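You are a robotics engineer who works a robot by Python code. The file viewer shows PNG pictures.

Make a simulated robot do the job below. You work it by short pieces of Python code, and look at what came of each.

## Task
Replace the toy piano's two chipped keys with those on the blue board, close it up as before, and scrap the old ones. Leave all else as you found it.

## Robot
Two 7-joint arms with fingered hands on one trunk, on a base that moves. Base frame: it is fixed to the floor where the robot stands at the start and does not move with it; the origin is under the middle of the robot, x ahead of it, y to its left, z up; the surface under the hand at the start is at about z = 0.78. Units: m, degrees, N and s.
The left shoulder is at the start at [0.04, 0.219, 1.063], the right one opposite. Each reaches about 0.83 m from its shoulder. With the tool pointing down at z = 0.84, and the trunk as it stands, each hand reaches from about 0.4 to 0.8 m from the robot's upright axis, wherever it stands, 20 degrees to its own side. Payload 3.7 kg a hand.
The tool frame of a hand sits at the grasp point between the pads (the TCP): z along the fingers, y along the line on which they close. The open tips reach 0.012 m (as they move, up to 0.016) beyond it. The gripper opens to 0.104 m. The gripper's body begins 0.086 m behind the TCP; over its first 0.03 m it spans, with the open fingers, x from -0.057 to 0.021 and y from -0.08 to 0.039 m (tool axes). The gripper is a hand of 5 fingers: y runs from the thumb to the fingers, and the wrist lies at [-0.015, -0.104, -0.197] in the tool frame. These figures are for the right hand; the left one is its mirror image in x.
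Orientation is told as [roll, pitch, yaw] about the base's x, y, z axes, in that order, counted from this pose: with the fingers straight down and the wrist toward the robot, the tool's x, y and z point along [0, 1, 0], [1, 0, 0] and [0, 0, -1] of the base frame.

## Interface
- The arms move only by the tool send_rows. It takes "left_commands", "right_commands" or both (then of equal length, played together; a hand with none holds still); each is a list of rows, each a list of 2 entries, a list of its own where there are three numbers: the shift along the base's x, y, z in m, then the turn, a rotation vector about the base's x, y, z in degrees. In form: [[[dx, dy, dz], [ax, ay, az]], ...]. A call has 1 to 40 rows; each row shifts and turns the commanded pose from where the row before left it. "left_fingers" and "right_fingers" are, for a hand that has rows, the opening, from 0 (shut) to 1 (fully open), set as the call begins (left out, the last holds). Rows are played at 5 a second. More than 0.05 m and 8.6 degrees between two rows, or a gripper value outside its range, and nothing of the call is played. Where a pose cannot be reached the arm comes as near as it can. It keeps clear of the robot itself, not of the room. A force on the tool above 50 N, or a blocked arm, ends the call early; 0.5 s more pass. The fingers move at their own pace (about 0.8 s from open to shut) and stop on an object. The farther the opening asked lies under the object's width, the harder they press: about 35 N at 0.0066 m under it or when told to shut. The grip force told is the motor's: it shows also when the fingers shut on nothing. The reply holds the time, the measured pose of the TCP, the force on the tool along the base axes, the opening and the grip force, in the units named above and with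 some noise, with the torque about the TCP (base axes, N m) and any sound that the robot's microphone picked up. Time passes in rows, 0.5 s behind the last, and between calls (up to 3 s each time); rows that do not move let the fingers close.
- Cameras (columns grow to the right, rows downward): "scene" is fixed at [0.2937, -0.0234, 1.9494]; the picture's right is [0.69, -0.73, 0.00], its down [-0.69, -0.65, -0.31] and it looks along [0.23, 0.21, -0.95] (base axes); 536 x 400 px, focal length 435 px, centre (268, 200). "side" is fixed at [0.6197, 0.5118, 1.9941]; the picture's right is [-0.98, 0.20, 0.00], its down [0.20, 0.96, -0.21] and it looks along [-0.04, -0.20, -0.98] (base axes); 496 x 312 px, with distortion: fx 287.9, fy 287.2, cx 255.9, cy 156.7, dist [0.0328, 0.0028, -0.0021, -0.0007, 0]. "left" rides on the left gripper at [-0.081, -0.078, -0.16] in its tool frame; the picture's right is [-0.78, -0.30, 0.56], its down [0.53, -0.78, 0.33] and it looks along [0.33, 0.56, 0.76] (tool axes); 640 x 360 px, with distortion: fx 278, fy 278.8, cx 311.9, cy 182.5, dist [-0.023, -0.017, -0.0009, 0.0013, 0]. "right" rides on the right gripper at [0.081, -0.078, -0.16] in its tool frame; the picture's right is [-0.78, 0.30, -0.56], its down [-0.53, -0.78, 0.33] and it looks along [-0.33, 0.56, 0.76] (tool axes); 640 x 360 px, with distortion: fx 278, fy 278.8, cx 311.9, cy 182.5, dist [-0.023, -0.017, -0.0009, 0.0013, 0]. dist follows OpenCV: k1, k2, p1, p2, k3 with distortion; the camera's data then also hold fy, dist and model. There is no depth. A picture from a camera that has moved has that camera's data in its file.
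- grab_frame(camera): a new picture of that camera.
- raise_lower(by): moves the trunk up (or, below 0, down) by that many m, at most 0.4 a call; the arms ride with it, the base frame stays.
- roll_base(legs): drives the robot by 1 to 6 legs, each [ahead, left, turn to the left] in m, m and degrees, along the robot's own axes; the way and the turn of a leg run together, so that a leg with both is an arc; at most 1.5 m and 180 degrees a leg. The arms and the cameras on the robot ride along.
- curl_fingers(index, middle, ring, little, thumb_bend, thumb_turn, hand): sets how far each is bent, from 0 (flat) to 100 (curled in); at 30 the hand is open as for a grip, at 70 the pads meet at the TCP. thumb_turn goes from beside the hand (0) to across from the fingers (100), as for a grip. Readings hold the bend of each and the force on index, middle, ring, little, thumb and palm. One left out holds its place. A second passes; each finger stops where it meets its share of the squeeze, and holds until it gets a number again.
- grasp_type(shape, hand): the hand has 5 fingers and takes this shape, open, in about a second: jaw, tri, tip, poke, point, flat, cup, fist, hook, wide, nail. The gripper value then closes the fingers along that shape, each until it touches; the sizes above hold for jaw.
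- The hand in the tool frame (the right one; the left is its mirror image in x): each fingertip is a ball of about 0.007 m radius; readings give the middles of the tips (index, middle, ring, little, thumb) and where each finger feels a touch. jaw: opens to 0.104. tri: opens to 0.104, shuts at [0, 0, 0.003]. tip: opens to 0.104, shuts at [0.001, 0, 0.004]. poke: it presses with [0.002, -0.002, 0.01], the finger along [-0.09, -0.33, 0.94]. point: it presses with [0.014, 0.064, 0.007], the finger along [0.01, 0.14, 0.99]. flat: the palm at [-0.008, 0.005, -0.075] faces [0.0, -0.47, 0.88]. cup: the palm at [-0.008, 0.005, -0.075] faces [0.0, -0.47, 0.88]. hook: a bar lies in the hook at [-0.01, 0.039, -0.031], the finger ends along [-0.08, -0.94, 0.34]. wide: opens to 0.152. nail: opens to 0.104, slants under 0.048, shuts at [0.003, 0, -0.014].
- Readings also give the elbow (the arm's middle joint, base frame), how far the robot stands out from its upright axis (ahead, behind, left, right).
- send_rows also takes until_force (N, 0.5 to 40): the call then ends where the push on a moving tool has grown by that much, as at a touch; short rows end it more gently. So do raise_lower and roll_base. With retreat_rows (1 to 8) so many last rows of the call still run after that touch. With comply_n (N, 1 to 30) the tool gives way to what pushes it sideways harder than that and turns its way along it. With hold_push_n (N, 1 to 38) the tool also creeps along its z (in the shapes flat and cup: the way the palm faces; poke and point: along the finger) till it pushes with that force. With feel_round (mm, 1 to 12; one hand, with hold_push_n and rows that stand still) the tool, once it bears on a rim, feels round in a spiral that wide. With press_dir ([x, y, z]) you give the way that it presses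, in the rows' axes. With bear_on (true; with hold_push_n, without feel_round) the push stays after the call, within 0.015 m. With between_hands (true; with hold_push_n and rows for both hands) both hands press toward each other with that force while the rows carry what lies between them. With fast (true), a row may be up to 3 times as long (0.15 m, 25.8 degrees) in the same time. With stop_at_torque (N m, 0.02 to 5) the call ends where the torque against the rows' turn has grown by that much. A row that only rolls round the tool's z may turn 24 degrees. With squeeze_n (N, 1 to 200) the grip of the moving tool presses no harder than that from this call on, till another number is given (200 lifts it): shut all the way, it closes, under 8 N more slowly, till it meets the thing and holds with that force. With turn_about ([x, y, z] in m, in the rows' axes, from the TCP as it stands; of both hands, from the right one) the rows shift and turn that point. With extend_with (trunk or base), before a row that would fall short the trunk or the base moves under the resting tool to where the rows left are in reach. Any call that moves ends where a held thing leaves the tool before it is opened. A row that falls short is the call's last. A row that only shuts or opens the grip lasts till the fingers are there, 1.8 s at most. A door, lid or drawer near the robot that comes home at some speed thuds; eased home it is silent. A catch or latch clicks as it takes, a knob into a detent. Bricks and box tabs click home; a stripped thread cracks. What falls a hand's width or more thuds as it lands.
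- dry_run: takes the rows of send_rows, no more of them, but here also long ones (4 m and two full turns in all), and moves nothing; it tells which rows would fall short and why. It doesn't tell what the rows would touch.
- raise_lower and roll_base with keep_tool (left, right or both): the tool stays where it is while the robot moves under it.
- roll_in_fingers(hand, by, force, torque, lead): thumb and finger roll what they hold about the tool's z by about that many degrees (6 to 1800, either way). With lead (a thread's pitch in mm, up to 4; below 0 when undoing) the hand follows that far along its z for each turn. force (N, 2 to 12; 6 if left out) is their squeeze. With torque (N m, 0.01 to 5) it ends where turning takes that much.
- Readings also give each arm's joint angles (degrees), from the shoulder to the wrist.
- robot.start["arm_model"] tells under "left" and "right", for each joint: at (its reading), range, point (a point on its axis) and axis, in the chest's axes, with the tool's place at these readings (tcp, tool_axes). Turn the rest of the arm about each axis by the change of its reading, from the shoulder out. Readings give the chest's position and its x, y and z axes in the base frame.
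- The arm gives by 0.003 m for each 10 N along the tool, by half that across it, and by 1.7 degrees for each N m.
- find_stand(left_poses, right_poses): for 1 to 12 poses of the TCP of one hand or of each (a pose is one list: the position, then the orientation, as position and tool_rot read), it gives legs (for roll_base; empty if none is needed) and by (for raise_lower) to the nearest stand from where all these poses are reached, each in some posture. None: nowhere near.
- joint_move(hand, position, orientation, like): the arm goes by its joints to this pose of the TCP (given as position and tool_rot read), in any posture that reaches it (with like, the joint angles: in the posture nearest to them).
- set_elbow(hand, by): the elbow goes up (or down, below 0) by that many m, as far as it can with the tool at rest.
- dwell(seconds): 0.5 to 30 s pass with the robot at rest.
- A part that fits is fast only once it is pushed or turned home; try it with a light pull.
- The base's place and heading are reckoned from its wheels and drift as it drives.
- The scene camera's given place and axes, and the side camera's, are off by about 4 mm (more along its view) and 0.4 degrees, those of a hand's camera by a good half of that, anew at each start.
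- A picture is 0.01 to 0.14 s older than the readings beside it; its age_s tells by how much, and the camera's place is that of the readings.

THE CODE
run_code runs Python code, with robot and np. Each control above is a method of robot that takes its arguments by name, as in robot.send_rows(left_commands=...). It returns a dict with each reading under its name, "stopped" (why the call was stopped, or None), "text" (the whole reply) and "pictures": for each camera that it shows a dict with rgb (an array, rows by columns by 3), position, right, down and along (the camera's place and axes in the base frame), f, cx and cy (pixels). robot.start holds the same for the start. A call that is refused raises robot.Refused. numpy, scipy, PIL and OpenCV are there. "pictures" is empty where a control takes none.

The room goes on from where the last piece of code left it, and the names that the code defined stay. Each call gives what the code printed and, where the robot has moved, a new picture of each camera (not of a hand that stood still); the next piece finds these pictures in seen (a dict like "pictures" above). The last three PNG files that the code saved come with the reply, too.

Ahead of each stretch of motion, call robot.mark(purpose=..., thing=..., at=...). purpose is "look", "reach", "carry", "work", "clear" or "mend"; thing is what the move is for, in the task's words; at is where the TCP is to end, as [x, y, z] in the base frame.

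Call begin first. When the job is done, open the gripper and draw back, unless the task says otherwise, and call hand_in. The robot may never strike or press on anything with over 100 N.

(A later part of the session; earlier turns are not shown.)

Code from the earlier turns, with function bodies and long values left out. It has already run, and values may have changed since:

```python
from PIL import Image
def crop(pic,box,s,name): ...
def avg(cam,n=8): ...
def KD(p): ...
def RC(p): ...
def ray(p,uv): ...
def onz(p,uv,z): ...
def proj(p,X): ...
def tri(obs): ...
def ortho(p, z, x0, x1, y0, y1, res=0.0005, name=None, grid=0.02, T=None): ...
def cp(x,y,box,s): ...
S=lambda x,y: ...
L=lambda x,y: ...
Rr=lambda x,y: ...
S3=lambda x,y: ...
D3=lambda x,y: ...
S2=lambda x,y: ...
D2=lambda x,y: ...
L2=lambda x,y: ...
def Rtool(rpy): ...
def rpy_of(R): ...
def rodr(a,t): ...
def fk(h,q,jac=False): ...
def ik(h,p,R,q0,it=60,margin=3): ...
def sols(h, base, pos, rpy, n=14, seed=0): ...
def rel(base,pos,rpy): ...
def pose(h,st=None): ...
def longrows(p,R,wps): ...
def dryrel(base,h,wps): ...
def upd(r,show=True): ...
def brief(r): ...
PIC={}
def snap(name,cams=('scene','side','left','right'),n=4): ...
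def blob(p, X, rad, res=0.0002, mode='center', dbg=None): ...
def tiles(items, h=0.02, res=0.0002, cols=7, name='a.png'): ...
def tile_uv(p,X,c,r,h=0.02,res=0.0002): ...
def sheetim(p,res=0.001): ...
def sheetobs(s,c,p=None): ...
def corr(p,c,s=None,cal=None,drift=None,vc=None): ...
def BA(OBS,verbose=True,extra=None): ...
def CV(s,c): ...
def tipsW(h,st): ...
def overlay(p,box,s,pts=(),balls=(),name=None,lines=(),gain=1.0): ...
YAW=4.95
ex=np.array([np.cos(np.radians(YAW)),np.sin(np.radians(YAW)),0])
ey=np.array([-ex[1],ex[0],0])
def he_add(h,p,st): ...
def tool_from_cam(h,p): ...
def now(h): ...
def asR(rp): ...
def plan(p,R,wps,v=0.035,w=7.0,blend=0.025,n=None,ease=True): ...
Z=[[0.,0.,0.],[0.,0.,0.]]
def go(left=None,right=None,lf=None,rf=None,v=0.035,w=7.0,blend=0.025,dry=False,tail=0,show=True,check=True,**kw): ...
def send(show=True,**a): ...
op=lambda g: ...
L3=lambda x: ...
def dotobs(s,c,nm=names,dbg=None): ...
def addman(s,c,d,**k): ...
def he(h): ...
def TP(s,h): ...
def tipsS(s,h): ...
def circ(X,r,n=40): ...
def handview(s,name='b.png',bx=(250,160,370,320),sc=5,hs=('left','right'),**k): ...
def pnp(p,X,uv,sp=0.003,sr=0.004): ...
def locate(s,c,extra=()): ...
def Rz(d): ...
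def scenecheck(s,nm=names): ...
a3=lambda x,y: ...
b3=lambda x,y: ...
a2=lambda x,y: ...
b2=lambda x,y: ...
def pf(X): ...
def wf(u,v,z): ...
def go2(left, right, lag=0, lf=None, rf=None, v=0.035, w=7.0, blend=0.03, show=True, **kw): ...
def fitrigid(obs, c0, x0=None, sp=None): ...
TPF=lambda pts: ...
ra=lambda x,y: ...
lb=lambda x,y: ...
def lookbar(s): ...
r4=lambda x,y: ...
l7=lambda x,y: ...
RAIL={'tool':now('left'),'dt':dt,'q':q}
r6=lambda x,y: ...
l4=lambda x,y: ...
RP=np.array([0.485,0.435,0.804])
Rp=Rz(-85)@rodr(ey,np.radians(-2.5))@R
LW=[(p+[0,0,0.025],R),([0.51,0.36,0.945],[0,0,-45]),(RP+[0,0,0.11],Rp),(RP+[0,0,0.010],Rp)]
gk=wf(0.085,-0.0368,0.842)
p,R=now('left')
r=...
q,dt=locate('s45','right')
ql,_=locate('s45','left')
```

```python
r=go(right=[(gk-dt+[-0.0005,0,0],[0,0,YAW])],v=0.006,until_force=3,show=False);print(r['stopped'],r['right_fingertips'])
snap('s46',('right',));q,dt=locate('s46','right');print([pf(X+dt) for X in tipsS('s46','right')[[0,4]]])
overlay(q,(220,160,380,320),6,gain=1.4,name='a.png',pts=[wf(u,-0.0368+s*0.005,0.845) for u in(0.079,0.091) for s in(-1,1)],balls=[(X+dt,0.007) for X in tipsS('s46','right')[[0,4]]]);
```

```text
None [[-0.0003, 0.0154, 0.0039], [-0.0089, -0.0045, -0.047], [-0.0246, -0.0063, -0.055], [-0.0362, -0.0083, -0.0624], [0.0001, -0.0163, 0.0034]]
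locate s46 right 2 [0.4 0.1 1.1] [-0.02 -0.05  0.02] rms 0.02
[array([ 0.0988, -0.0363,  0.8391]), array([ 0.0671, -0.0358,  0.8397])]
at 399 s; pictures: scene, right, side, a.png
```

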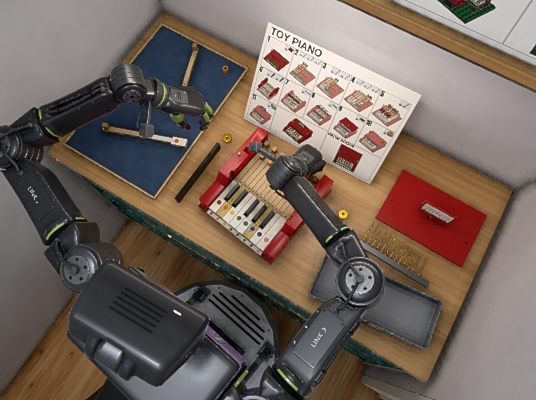

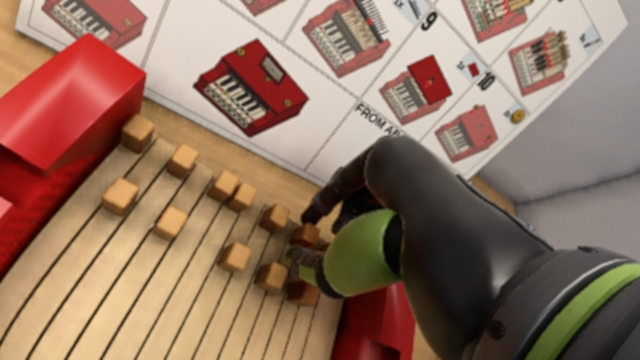

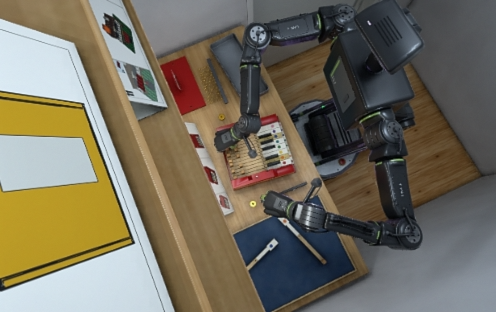

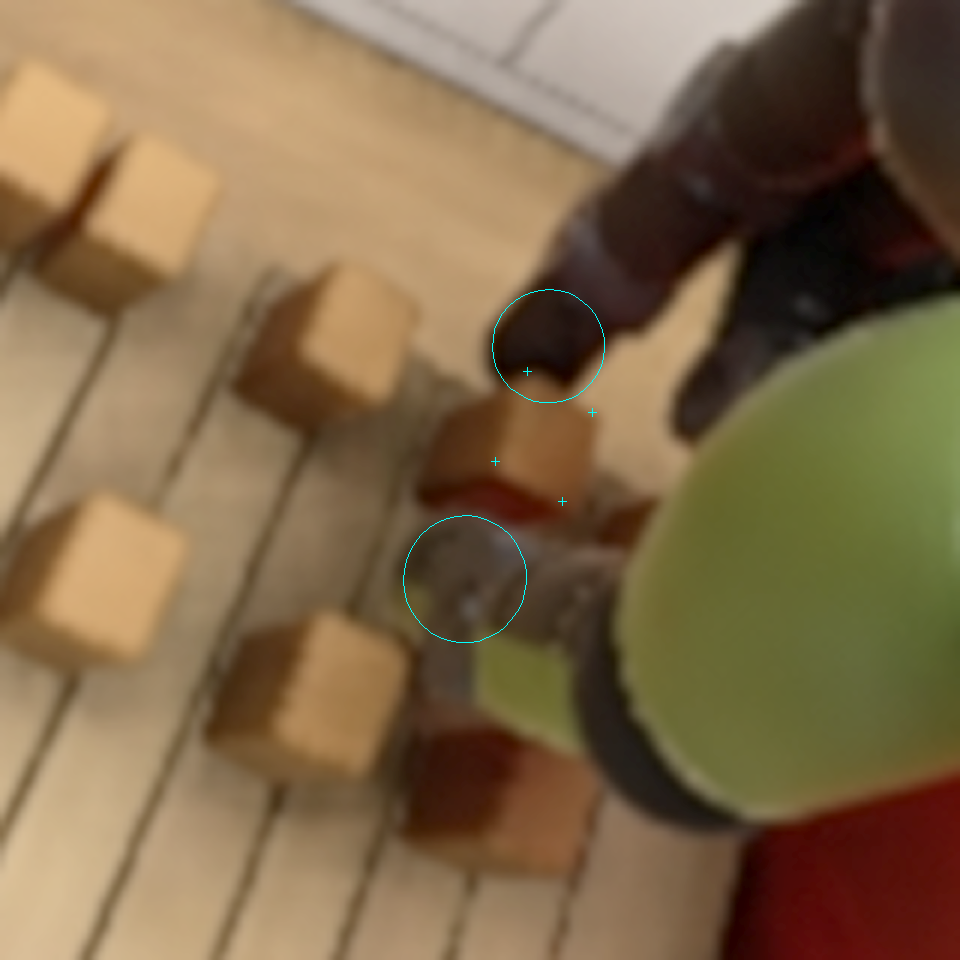

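```python
p,R=now('right')
r=go(right=[(p+0.0012*ex-0.0008*ey+[0,0,-0.001],R)],show=False)
r=send(right_commands=[Z,Z],right_fingers=0.0,squeeze_n=18);print(r['right_fingertips'])
snap('s47',('left','right'));K1={'tool':now('right')}
p,R=now('right')
robot.mark(purpose='carry',thing='chipped blue-dot key (to the scrap tray)',at=[0.595,-0.25,0.825])
r=go(right=[(p+[0,0,0.011],R)],v=0.002,until_force=5,tail=2);print(r['right_fingertips'])
snap('s48',('left','right'));ql,_=locate('s45','left')
def L45(s): 
    q=dict(ql);q['rgb']=PIC[s]['left']['rgb'];return q
def keypts(v,dv,dz=0): return [wf(-0.127,v+dv,0.8272+dz),wf(-0.0455,v,0.827+dz),wf(-0.155,v+dv-0.0113,0.8272+dz),wf(-0.155,v+dv+0.0113,0.8272+dz)]
overlay(L45('s48'),(340,0,640,150),5,gain=1.4,name='a.png',pts=keypts(-0.0368,0.0016)+keypts(-0.0368,0.0016,0.011))
overlay(CV('s48','right'),(160,160,400,360),5,gain=1.4,name='b.png');
```

```text
t 401.0 stopped: None
  left [0.5421, 0.4684, 0.9593] [0.2, -0.3, -35.0] F [0.4, -0.1, 0.6] T [-0.01, -0.03, 0.0] gap 0.0204 gf 0.0 ff [0.1, 0.1, 0.0, 0.0, 0.0, 0.0] 
     q [110.4, 80.3, -94.0, 109.2, 104.1, -67.1, -9.5] el [0.1959, 0.6452, 1.085]
  right [0.6813, 0.2175, 0.8432] [-0.2, 0.0, 4.8] F [0.2, -0.3, -0.6] T [0.01, -0.01, -0.01] gap 0.0076 gf 18.5 ff [17.4, 0.1, 0.1, 0.1, 17.4, 0.0] 
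     q [96.2, 3.6, -102.1, 78.6, -118.9, 71.5, -97.8] el [0.4963, -0.0845, 1.0913]
  > left_mean force: [0.09, -0.14, 0.13]
  > right_mean force: [-0.27, -0.02, 0.2]
  > right_touch: [[0.0009, 0.0071, 0.0031], -, -, -, [0.0006, -0.0071, 0.0031]]
  > right joints allow a turn about the tool's z of: [60.0, -50.0]
  > stops so far: 1
[[0.001, 0.0113, 0.0038], [-0.009, -0.0033, -0.0538], [-0.025, -0.0068, -0.0615], [-0.0363, -0.0076, -0.0669], [0.0002, -0.0112, 0.0036]]
t 403.2 stopped: None
  left [0.5421, 0.4684, 0.9593] [0.2, -0.3, -35.0] F [-1.2, 0.9, 0.6] T [-0.01, 0.01, 0.02] gap 0.0204 gf 0.0 ff [0.0, 0.0, 0.1, 0.0, 0.1, 0.1] 
     q [110.4, 80.3, -94.0, 109.2, 104.1, -67.1, -9.5] el [0.1959, 0.6452, 1.085]
  right [0.6817, 0.2169, 0.8542] [-0.2, 0.0, 4.8] F [0.1, -0.4, -1.4] T [-0.04, 0.01, -0.02] gap 0.007 gf 17.9 ff [17.3, 0.1, 0.0, 0.1, 17.9, 0.1] 
     q [97.2, 3.7, -101.4, 78.7, -117.9, 72.2, -98.5] el [0.4941, -0.084, 1.0947]
  > left_mean force: [-0.09, 0.17, 0.19]
  > right_mean force: [-0.86, -0.28, -0.08]
  > right_touch: [[0.0012, 0.007, 0.0041], -, -, -, [0.0002, -0.0079, 0.0027]]
  > right joints allow a turn about the tool's z of: [60.0, -50.0]
  > stops so far: 1
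[[0.0008, 0.0095, 0.0046], [-0.0089, -0.0017, -0.0579], [-0.0247, -0.0051, -0.065], [-0.037, -0.0061, -0.0703], [0.0002, -0.0112, 0.0036]]
locate s45 left 13 [ 0.3 -0.8 -1. ] [-0.09  0.03  0.01] rms 0.10
at 403 s; pictures: scene, right, side, a.png, b.png
```

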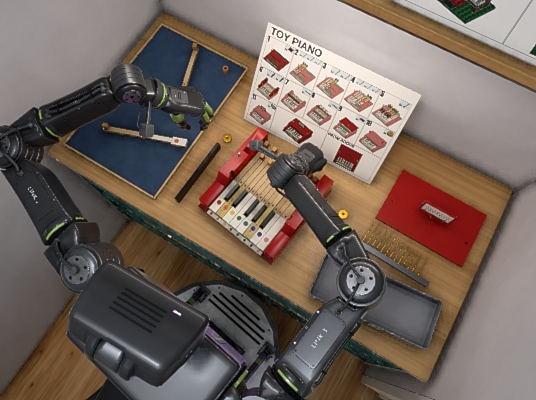

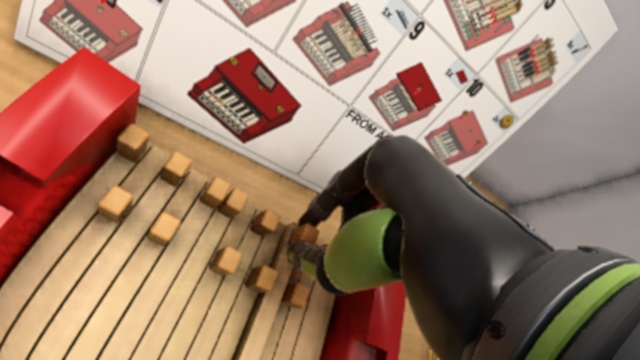

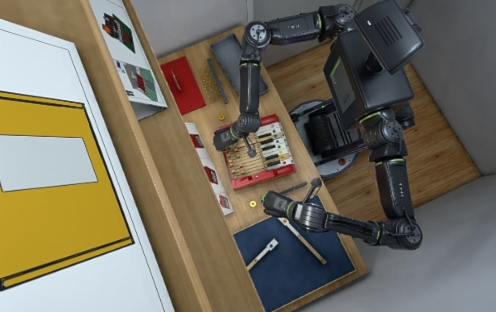

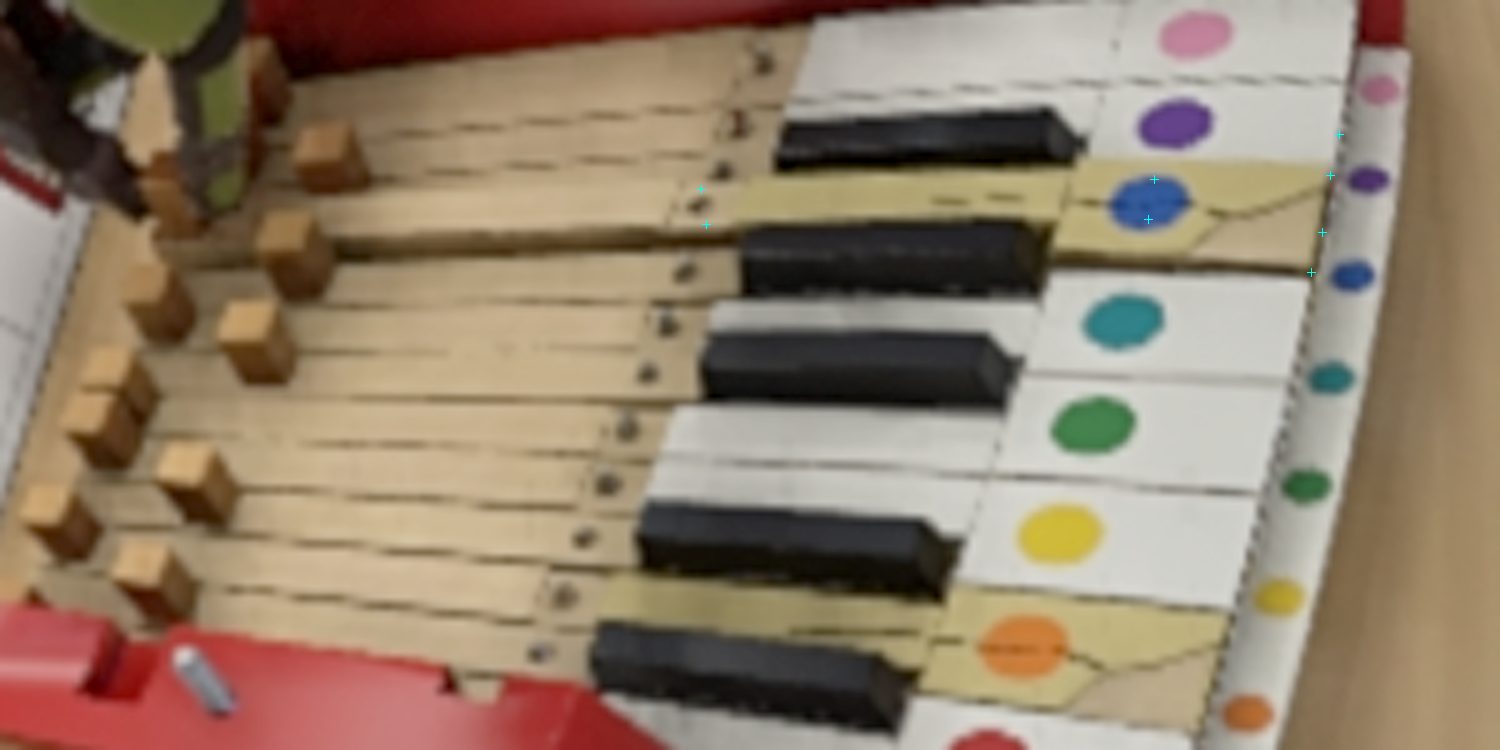

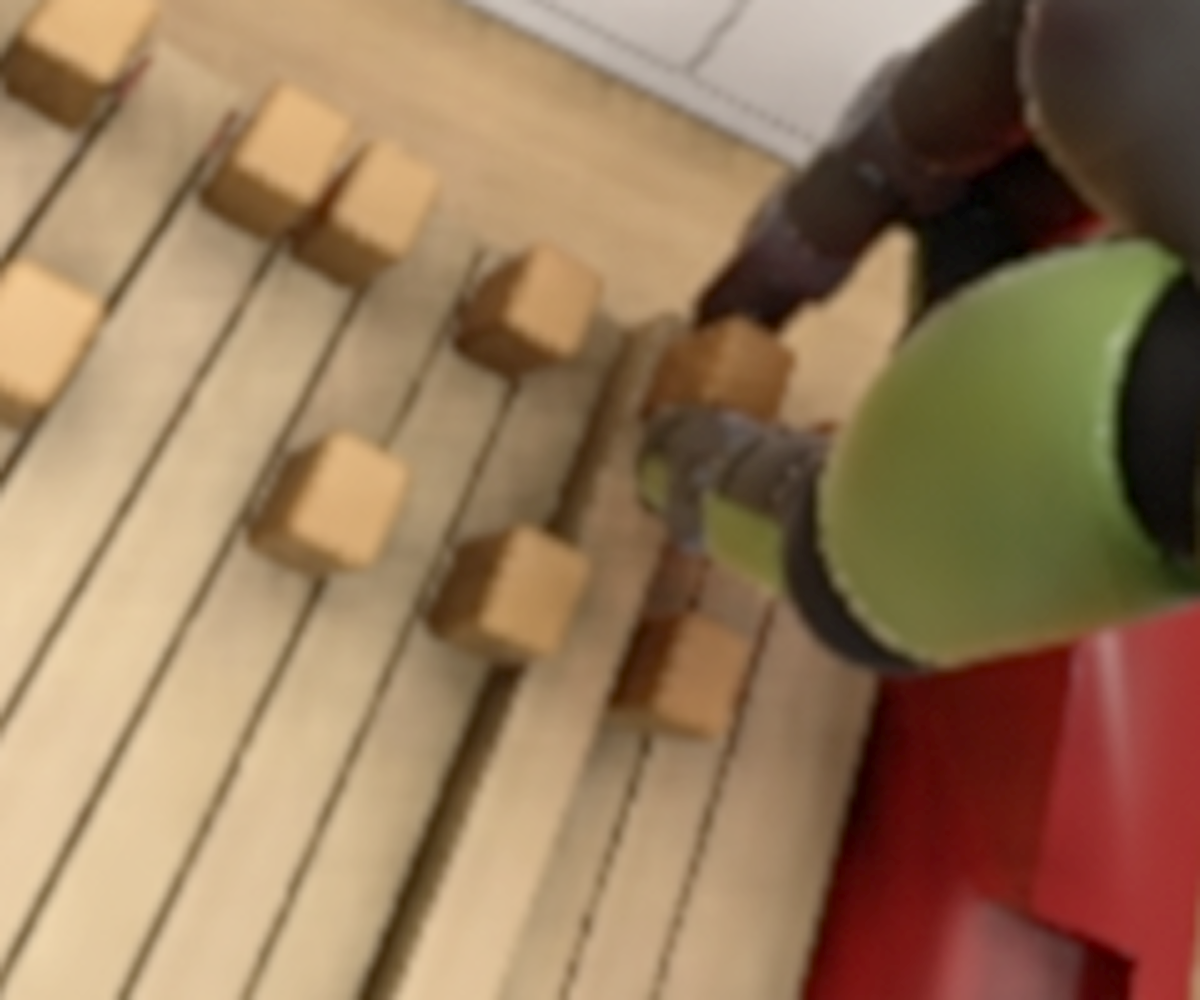

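```python
p,R=now('right');R2=rodr(ey,np.radians(2))@R
r=go(right=[(p+[0,0,0.025],R2)],v=0.004,until_force=5,show=False);print(r['stopped'])
snap('s49',('left','right'))
r=go(right=[(p+[0,0,0.075],R2)],v=0.015,tail=2);print(r['right_fingertips'])
snap('s50')
overlay(L45('s49'),(340,0,640,150),5,gain=1.4,name='a.png',pts=keypts(-0.0368,0.0016)+keypts(-0.0368,0.0016,0.036))
overlay(L45('s50'),(340,0,640,150),5,gain=1.6,name='b.png')
a=ortho(CV('s50','side'),0.91,-0.17,0.12,-0.135,0.135,0.0004,None,0.02,T=TPF);b=ortho(CV('s50','scene'),0.91,-0.17,0.12,-0.135,0.135,0.0004,None,0.02,T=TPF)
Image.fromarray(np.hstack([a,b])).save('c.png')
```

```text
None
t 406.9 stopped: None
  left [0.5421, 0.4684, 0.9593] [0.2, -0.3, -35.0] F [0.1, -0.5, -0.2] T [-0.02, -0.01, -0.03] gap 0.0204 gf 0.1 ff [0.1, 0.0, 0.0, 0.0, 0.0, 0.0] 
     q [110.4, 80.3, -94.0, 109.2, 104.1, -67.1, -9.5] el [0.1959, 0.6452, 1.085]
  right [0.6812, 0.2142, 0.9309] [-0.3, 2.6, 4.8] F [1.3, 0.1, 0.6] T [-0.01, -0.01, 0.01] gap 0.007 gf 17.9 ff [17.6, 0.0, 0.1, 0.0, 17.6, 0.0] 
     q [103.7, 3.7, -95.8, 75.0, -108.4, 77.8, -106.7] el [0.4876, -0.0875, 1.1357]
  > left_mean force: [-0.28, -0.2, 0.14]
  > right_mean force: [0.22, -0.13, -0.2]
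  > right_touch: [[0.0009, 0.0072, 0.0046], -, -, -, [-0.0007, -0.0074, 0.0032]]
  > right joints allow a turn about the tool's z of: [60.0, -50.0]
  > stops so far: 1
[[0.0008, 0.0095, 0.0046], [-0.0089, -0.0017, -0.0579], [-0.0247, -0.0051, -0.065], [-0.037, -0.0061, -0.0703], [0.0002, -0.0112, 0.0036]]
at 407 s; pictures: scene, right, side, a.png, b.png, c.png
```

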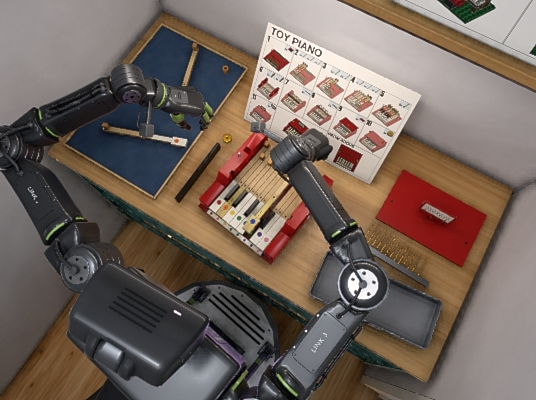

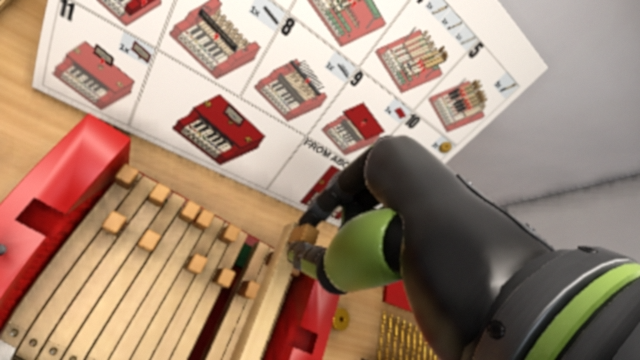

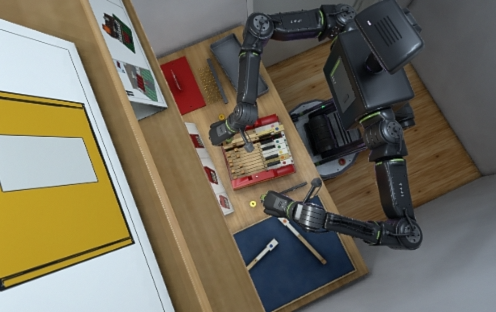

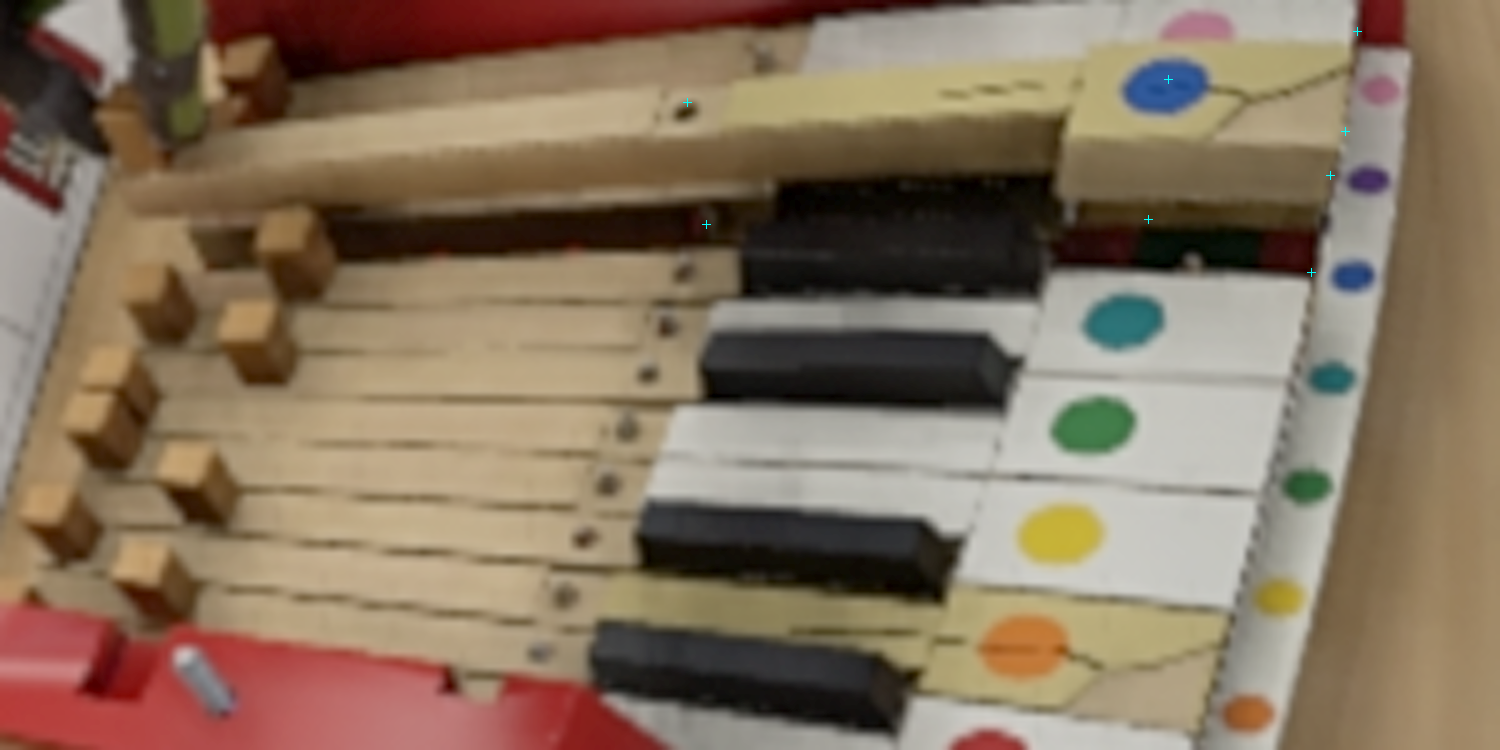

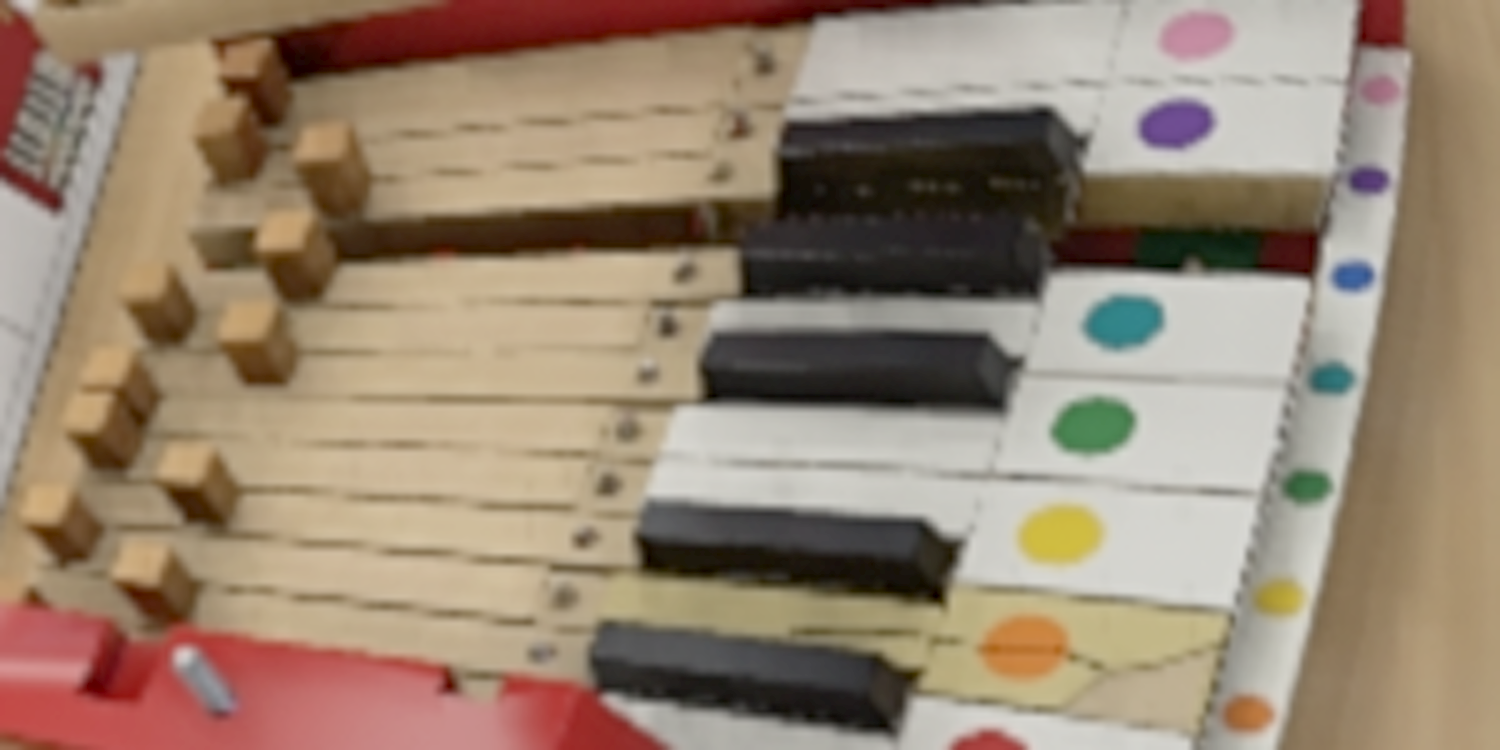

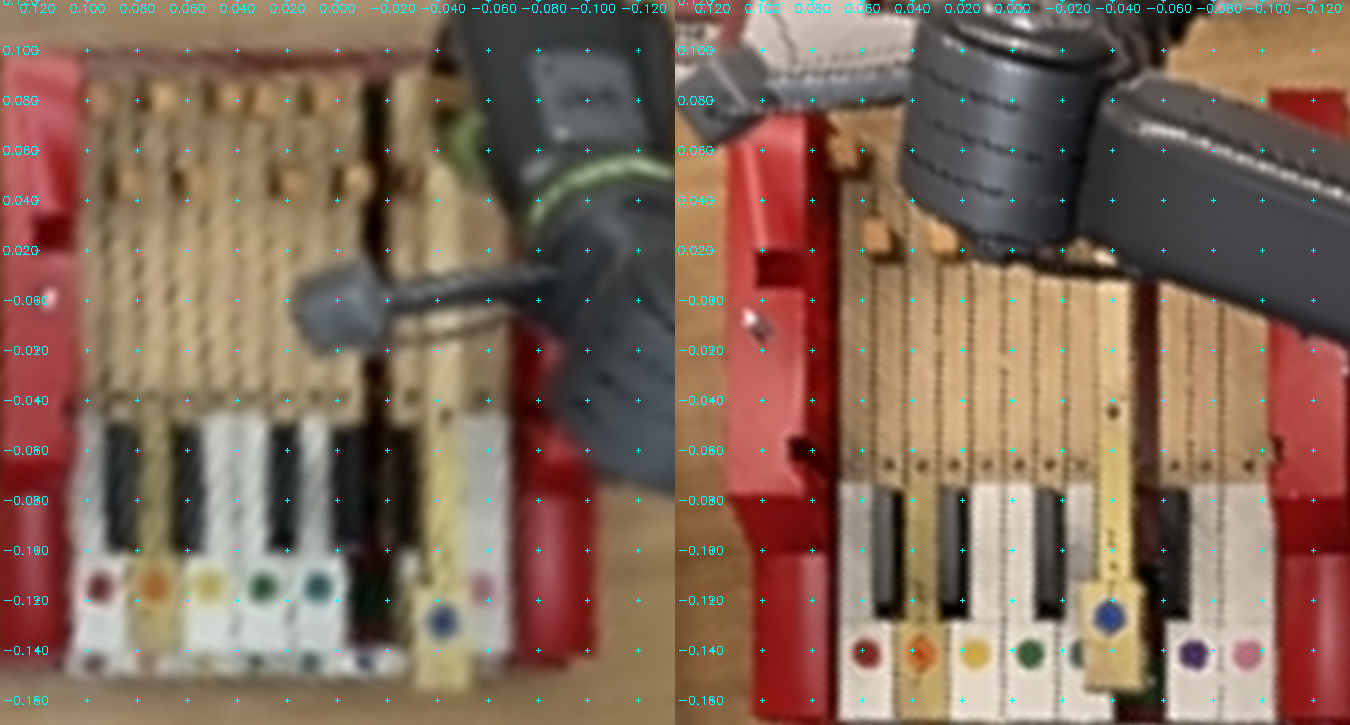

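```python
TC=np.array([0.562,-0.149,0]);td=np.array([0.3115,-0.950,0]);tn=np.array([0.950,0.3115,0])
p,R=now('right');Rt=Rz(-71.8-YAW)@R;TP1=TC+0.112*td+0.022*tn+[0,0,0.814]
RW=[([0.665,0.05,0.93],Rz(-25)@R),(TP1+[0.01,0.03,0.09],Rt),(TP1+[0,0,0.05],Rt),(TP1+[0,0,0.014],Rt)]
go(right=RW,dry=True,blend=0.04)
r=go(right=RW,blend=0.04,v=0.03,w=6)
snap('s51',('right','scene','side'))
a=ortho(CV('s51','side'),0.81,0.42,0.72,-0.35,0.05,0.0006,None,0.02);b=ortho(CV('s51','scene'),0.81,0.42,0.72,-0.35,0.05,0.0006,None,0.02)
Image.fromarray(np.hstack([a,b])).save('a.png')
```

```text
17 every row is in reach
right fingertips at the last pose, as now bent (base frame): [[0.623, -0.255, 0.822], [0.61, -0.249, 0.885], [0.594, -0.251, 0.892], [0.583, -0.254, 0.897], [0.615, -0.234, 0.824]]
t 411.9 stopped: None
  left [0.5421, 0.4687, 0.9592] [0.4, -0.2, -34.9] F [-0.5, 1.0, 0.0] T [-0.04, -0.07, -0.02] gap 0.0204 gf 0.1 ff [0.0, 0.0, 0.1, 0.0, 0.0, 0.0] 
     q [110.5, 80.2, -93.9, 108.9, 104.4, -67.4, -9.7] el [0.1993, 0.6432, 1.0859]
  right [0.6206, -0.2456, 0.827] [-0.4, 2.6, -71.8] F [-0.5, 0.4, 0.3] T [-0.02, 0.04, -0.01] gap 0.007 gf 18.0 ff [17.6, 0.0, 0.1, 0.0, 17.6, 0.1] 
     q [102.0, 59.8, -111.0, 105.3, -116.5, 96.2, -59.0] el [0.3688, -0.3585, 1.0896]
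  > right_touch: [[0.0009, 0.0065, 0.0038], -, -, -, [0.0008, -0.0075, 0.0034]]
  > right joints allow a turn about the tool's z of: [260.0, -90.0]
  > stops so far: 1
at 412 s; pictures: scene, right, side, a.png
```

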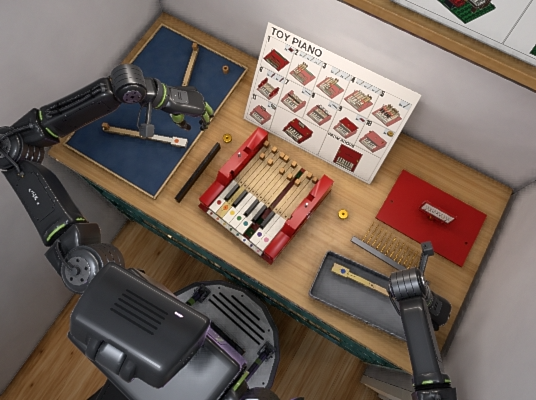

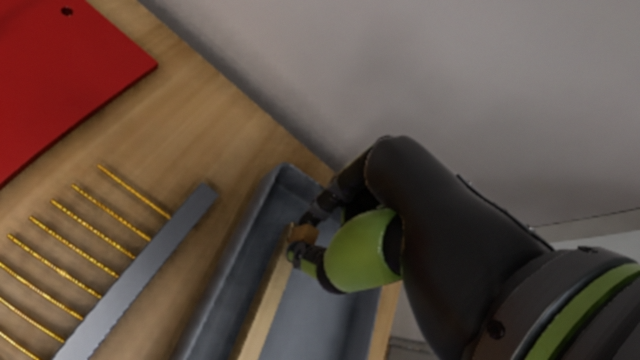

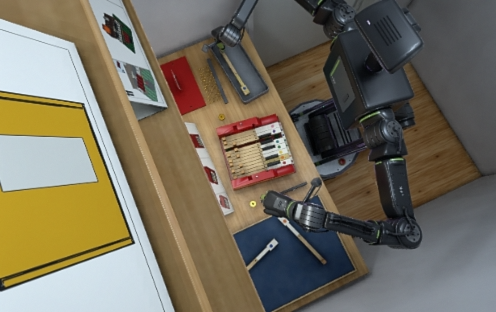

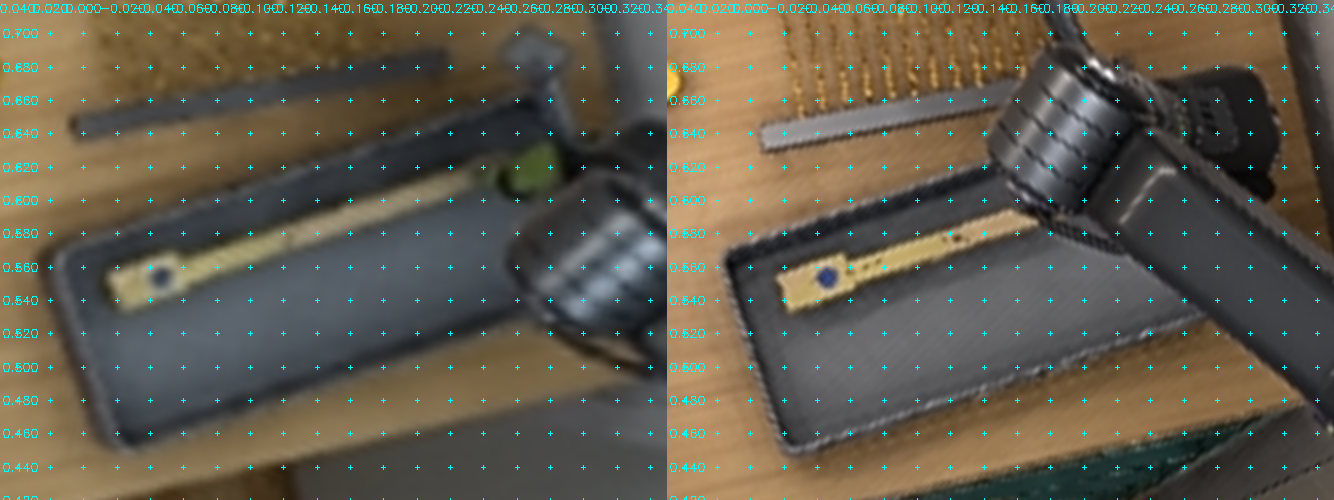

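```python
p,R=now('right')
r=go(right=[([p[0],p[1],0.805],R)],v=0.004,until_force=2.5,show=False);print(r['stopped'],now('right')[0])
robot.mark(purpose='clear',thing='chipped blue-dot key',at=L3(now('right')[0]+[0,0,0.05]))
r=send(right_commands=[Z,Z],right_fingers=op(0.017),show=False)
snap('s52',('right','scene','side'))
# the new keys, from the overview cameras and the left hand's pictures
KN={}
sc=CV('s52','scene')
for n in('no','nb'):
    im=ortho(sc,0.8045,0.36,0.82,0.5,0.8,0.0005,None,0.02)
a=ortho(sc,0.8045,0.36,0.82,0.5,0.8,0.0005,None,0.02);b=ortho(CV('s1','scene'),0.8225,0.36,0.82,0.5,0.8,0.0005,None,0.02)
Image.fromarray(np.hstack([ortho(CV('s1','scene'),0.8045,0.36,0.82,0.5,0.8,0.0005,None,0.02),b])).save('a.png')
a=ortho(CV('s11','left'),0.8045,0.36,0.82,0.5,0.8,0.0005,None,0.02);b=ortho(CV('s1','side'),0.8225,0.36,0.82,0.5,0.8,0.0005,None,0.02)
Image.fromarray(np.hstack([a,b])).save('b.png')
```

```text
stopped in row 6 (right hand): the force on the tool changed by as much as was asked; the commanded pose now lies on the row's line, as far along as the tool got [ 0.6182 -0.2474  0.8155]
at 415 s; pictures: scene, right, side, a.png, b.png
```

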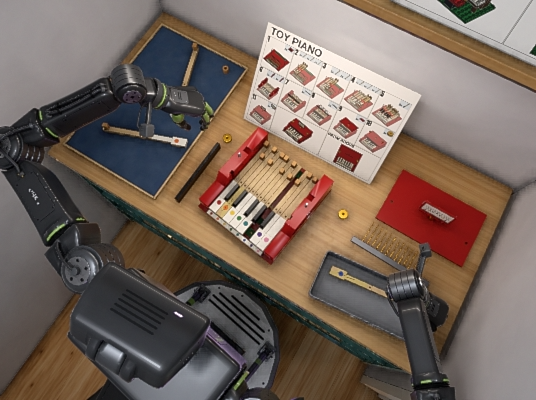

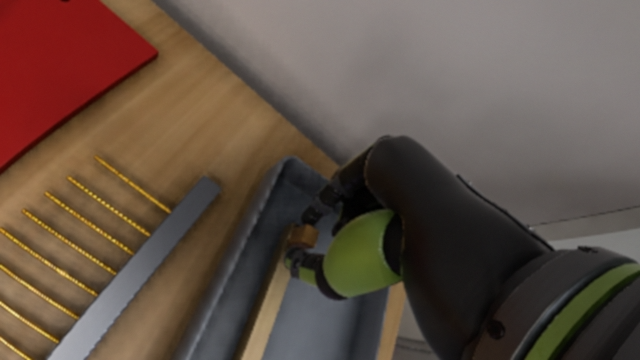

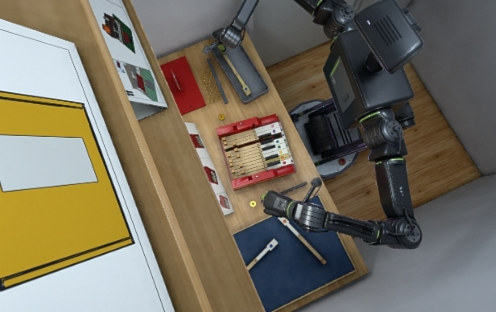

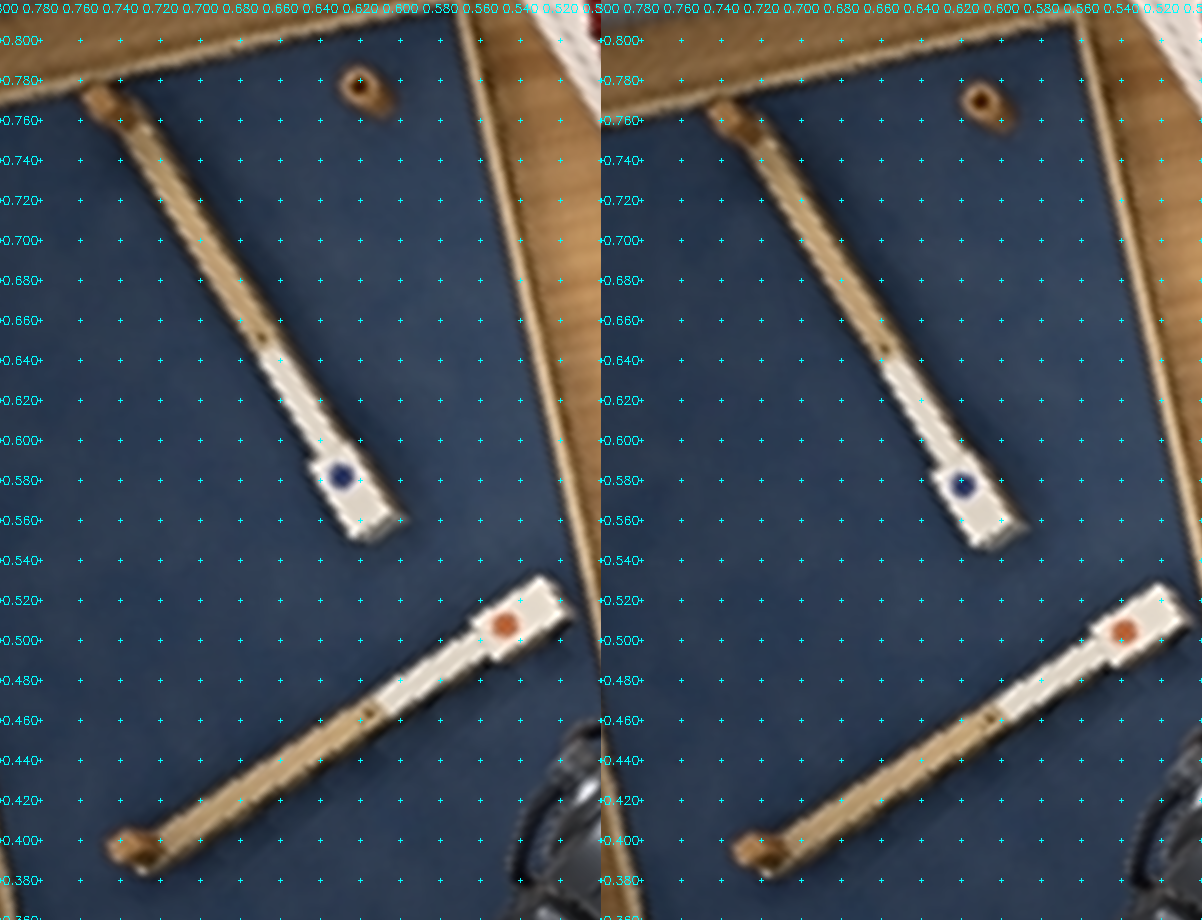

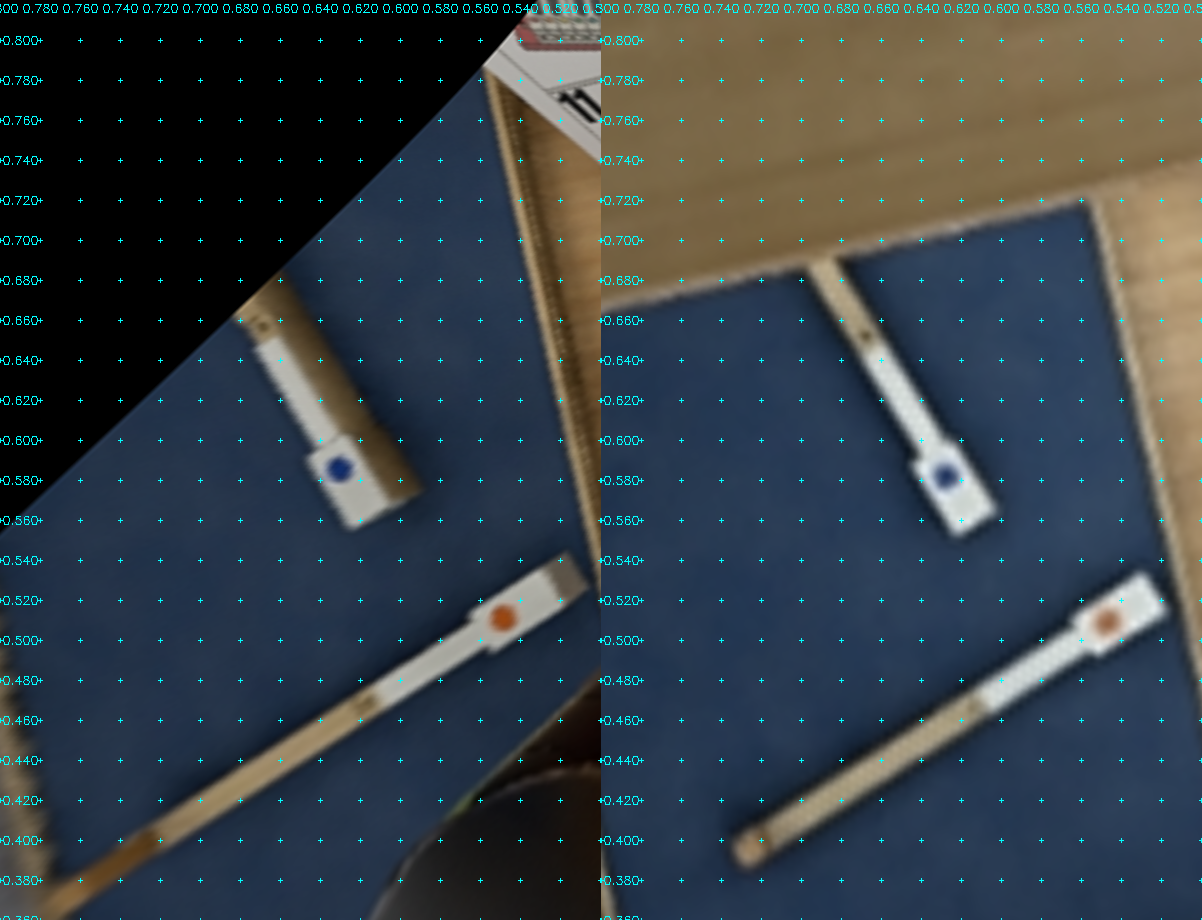

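```python
HO=np.array([0.3943,0.727,0.8195]);YO=122.2;HB=np.array([0.763,0.7385,0.8195]);YB=31.8
gk2=wf(0.0848,0.0587,0.842)
p,R=now('left');pr,Rr_=now('right')
LW=[([0.50,0.58,0.95],[0,0,30]),(HO+[0.02,-0.03,0.08],[0,0,100]),(HO+[0,0,0.04],[0,0,YO])]
RW=[(pr+[0,0,0.045],Rr_),([0.64,-0.12,0.92],[0,0,-40]),(wf(0.075,-0.05,0.925),[0,0,0]),(gk2+[0,0,0.055],[0,0,YAW]),(gk2+[0,0,0.028],[0,0,YAW])]
robot.mark(purpose='reach',thing='chipped orange-dot key (right hand), new orange-dot key (left hand)',at=L3(gk2))
r=go2(LW,RW,blend=0.04,w=7.5)
r=upd(robot.grasp_type(shape='tip',hand='left'),False)
snap('s53');q,dt=locate('s53','right');print([pf(X+dt) for X in tipsS('s53','right')[[0,4]]])
overlay(q,(160,120,400,340),5,gain=1.4,name='a.png',pts=[wf(u,0.0587+s*0.005,0.845) for u in(0.079,0.091) for s in(-1,1)],balls=[(X+dt,0.007) for X in tipsS('s53','right')[[0,4]]])
def hampts(H,yw,z=0.8225):
    d=Rz(yw)[:,0];n=Rz(yw)[:,1];return [np.array([H[0],H[1],z])+a*0.006*d+b*0.005*n for a in(-1,1) for b in(-1,1)]
overlay(CV('s53','left'),(240,140,480,360),5,gain=1.4,name='b.png',pts=hampts(HO,YO));
```

```text
t 420.9 stopped: None
  left [0.3949, 0.7274, 0.8613] [0.2, 0.0, 122.4] F [-1.0, -0.8, -0.7] T [-0.01, -0.01, -0.01] gap 0.0204 gf 0.1 ff [0.1, 0.1, 0.1, 0.0, 0.1, 0.0] 
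     q [108.7, 90.8, -108.4, 102.8, 59.7, -113.4, 124.1] el [0.1415, 0.6461, 1.0597]
  right [0.6732, 0.3138, 0.871] [-0.1, 0.0, 5.1] F [-0.1, -1.0, -0.1] T [-0.02, 0.02, 0.02] gap 0.0153 gf 0.0 ff [0.0, 0.1, 0.0, 0.0, 0.0, 0.0] 
     q [92.5, -13.7, -91.8, 57.8, -122.1, 77.5, -105.6] el [0.4746, 0.0085, 1.0734]
  > left joints allow a turn about the tool's z of: [270.0, 0.0]
  > right joints allow a turn about the tool's z of: [20.0, -50.0]
  > stops so far: 1
locate s53 right 3 [-1.5  0.2 -0.1] [0.   0.07 0.03] rms 0.06
[array([0.1004, 0.0599, 0.8674]), array([0.0686, 0.0583, 0.8669])]
at 422 s; pictures: scene, right, left, side, a.png, b.png
```

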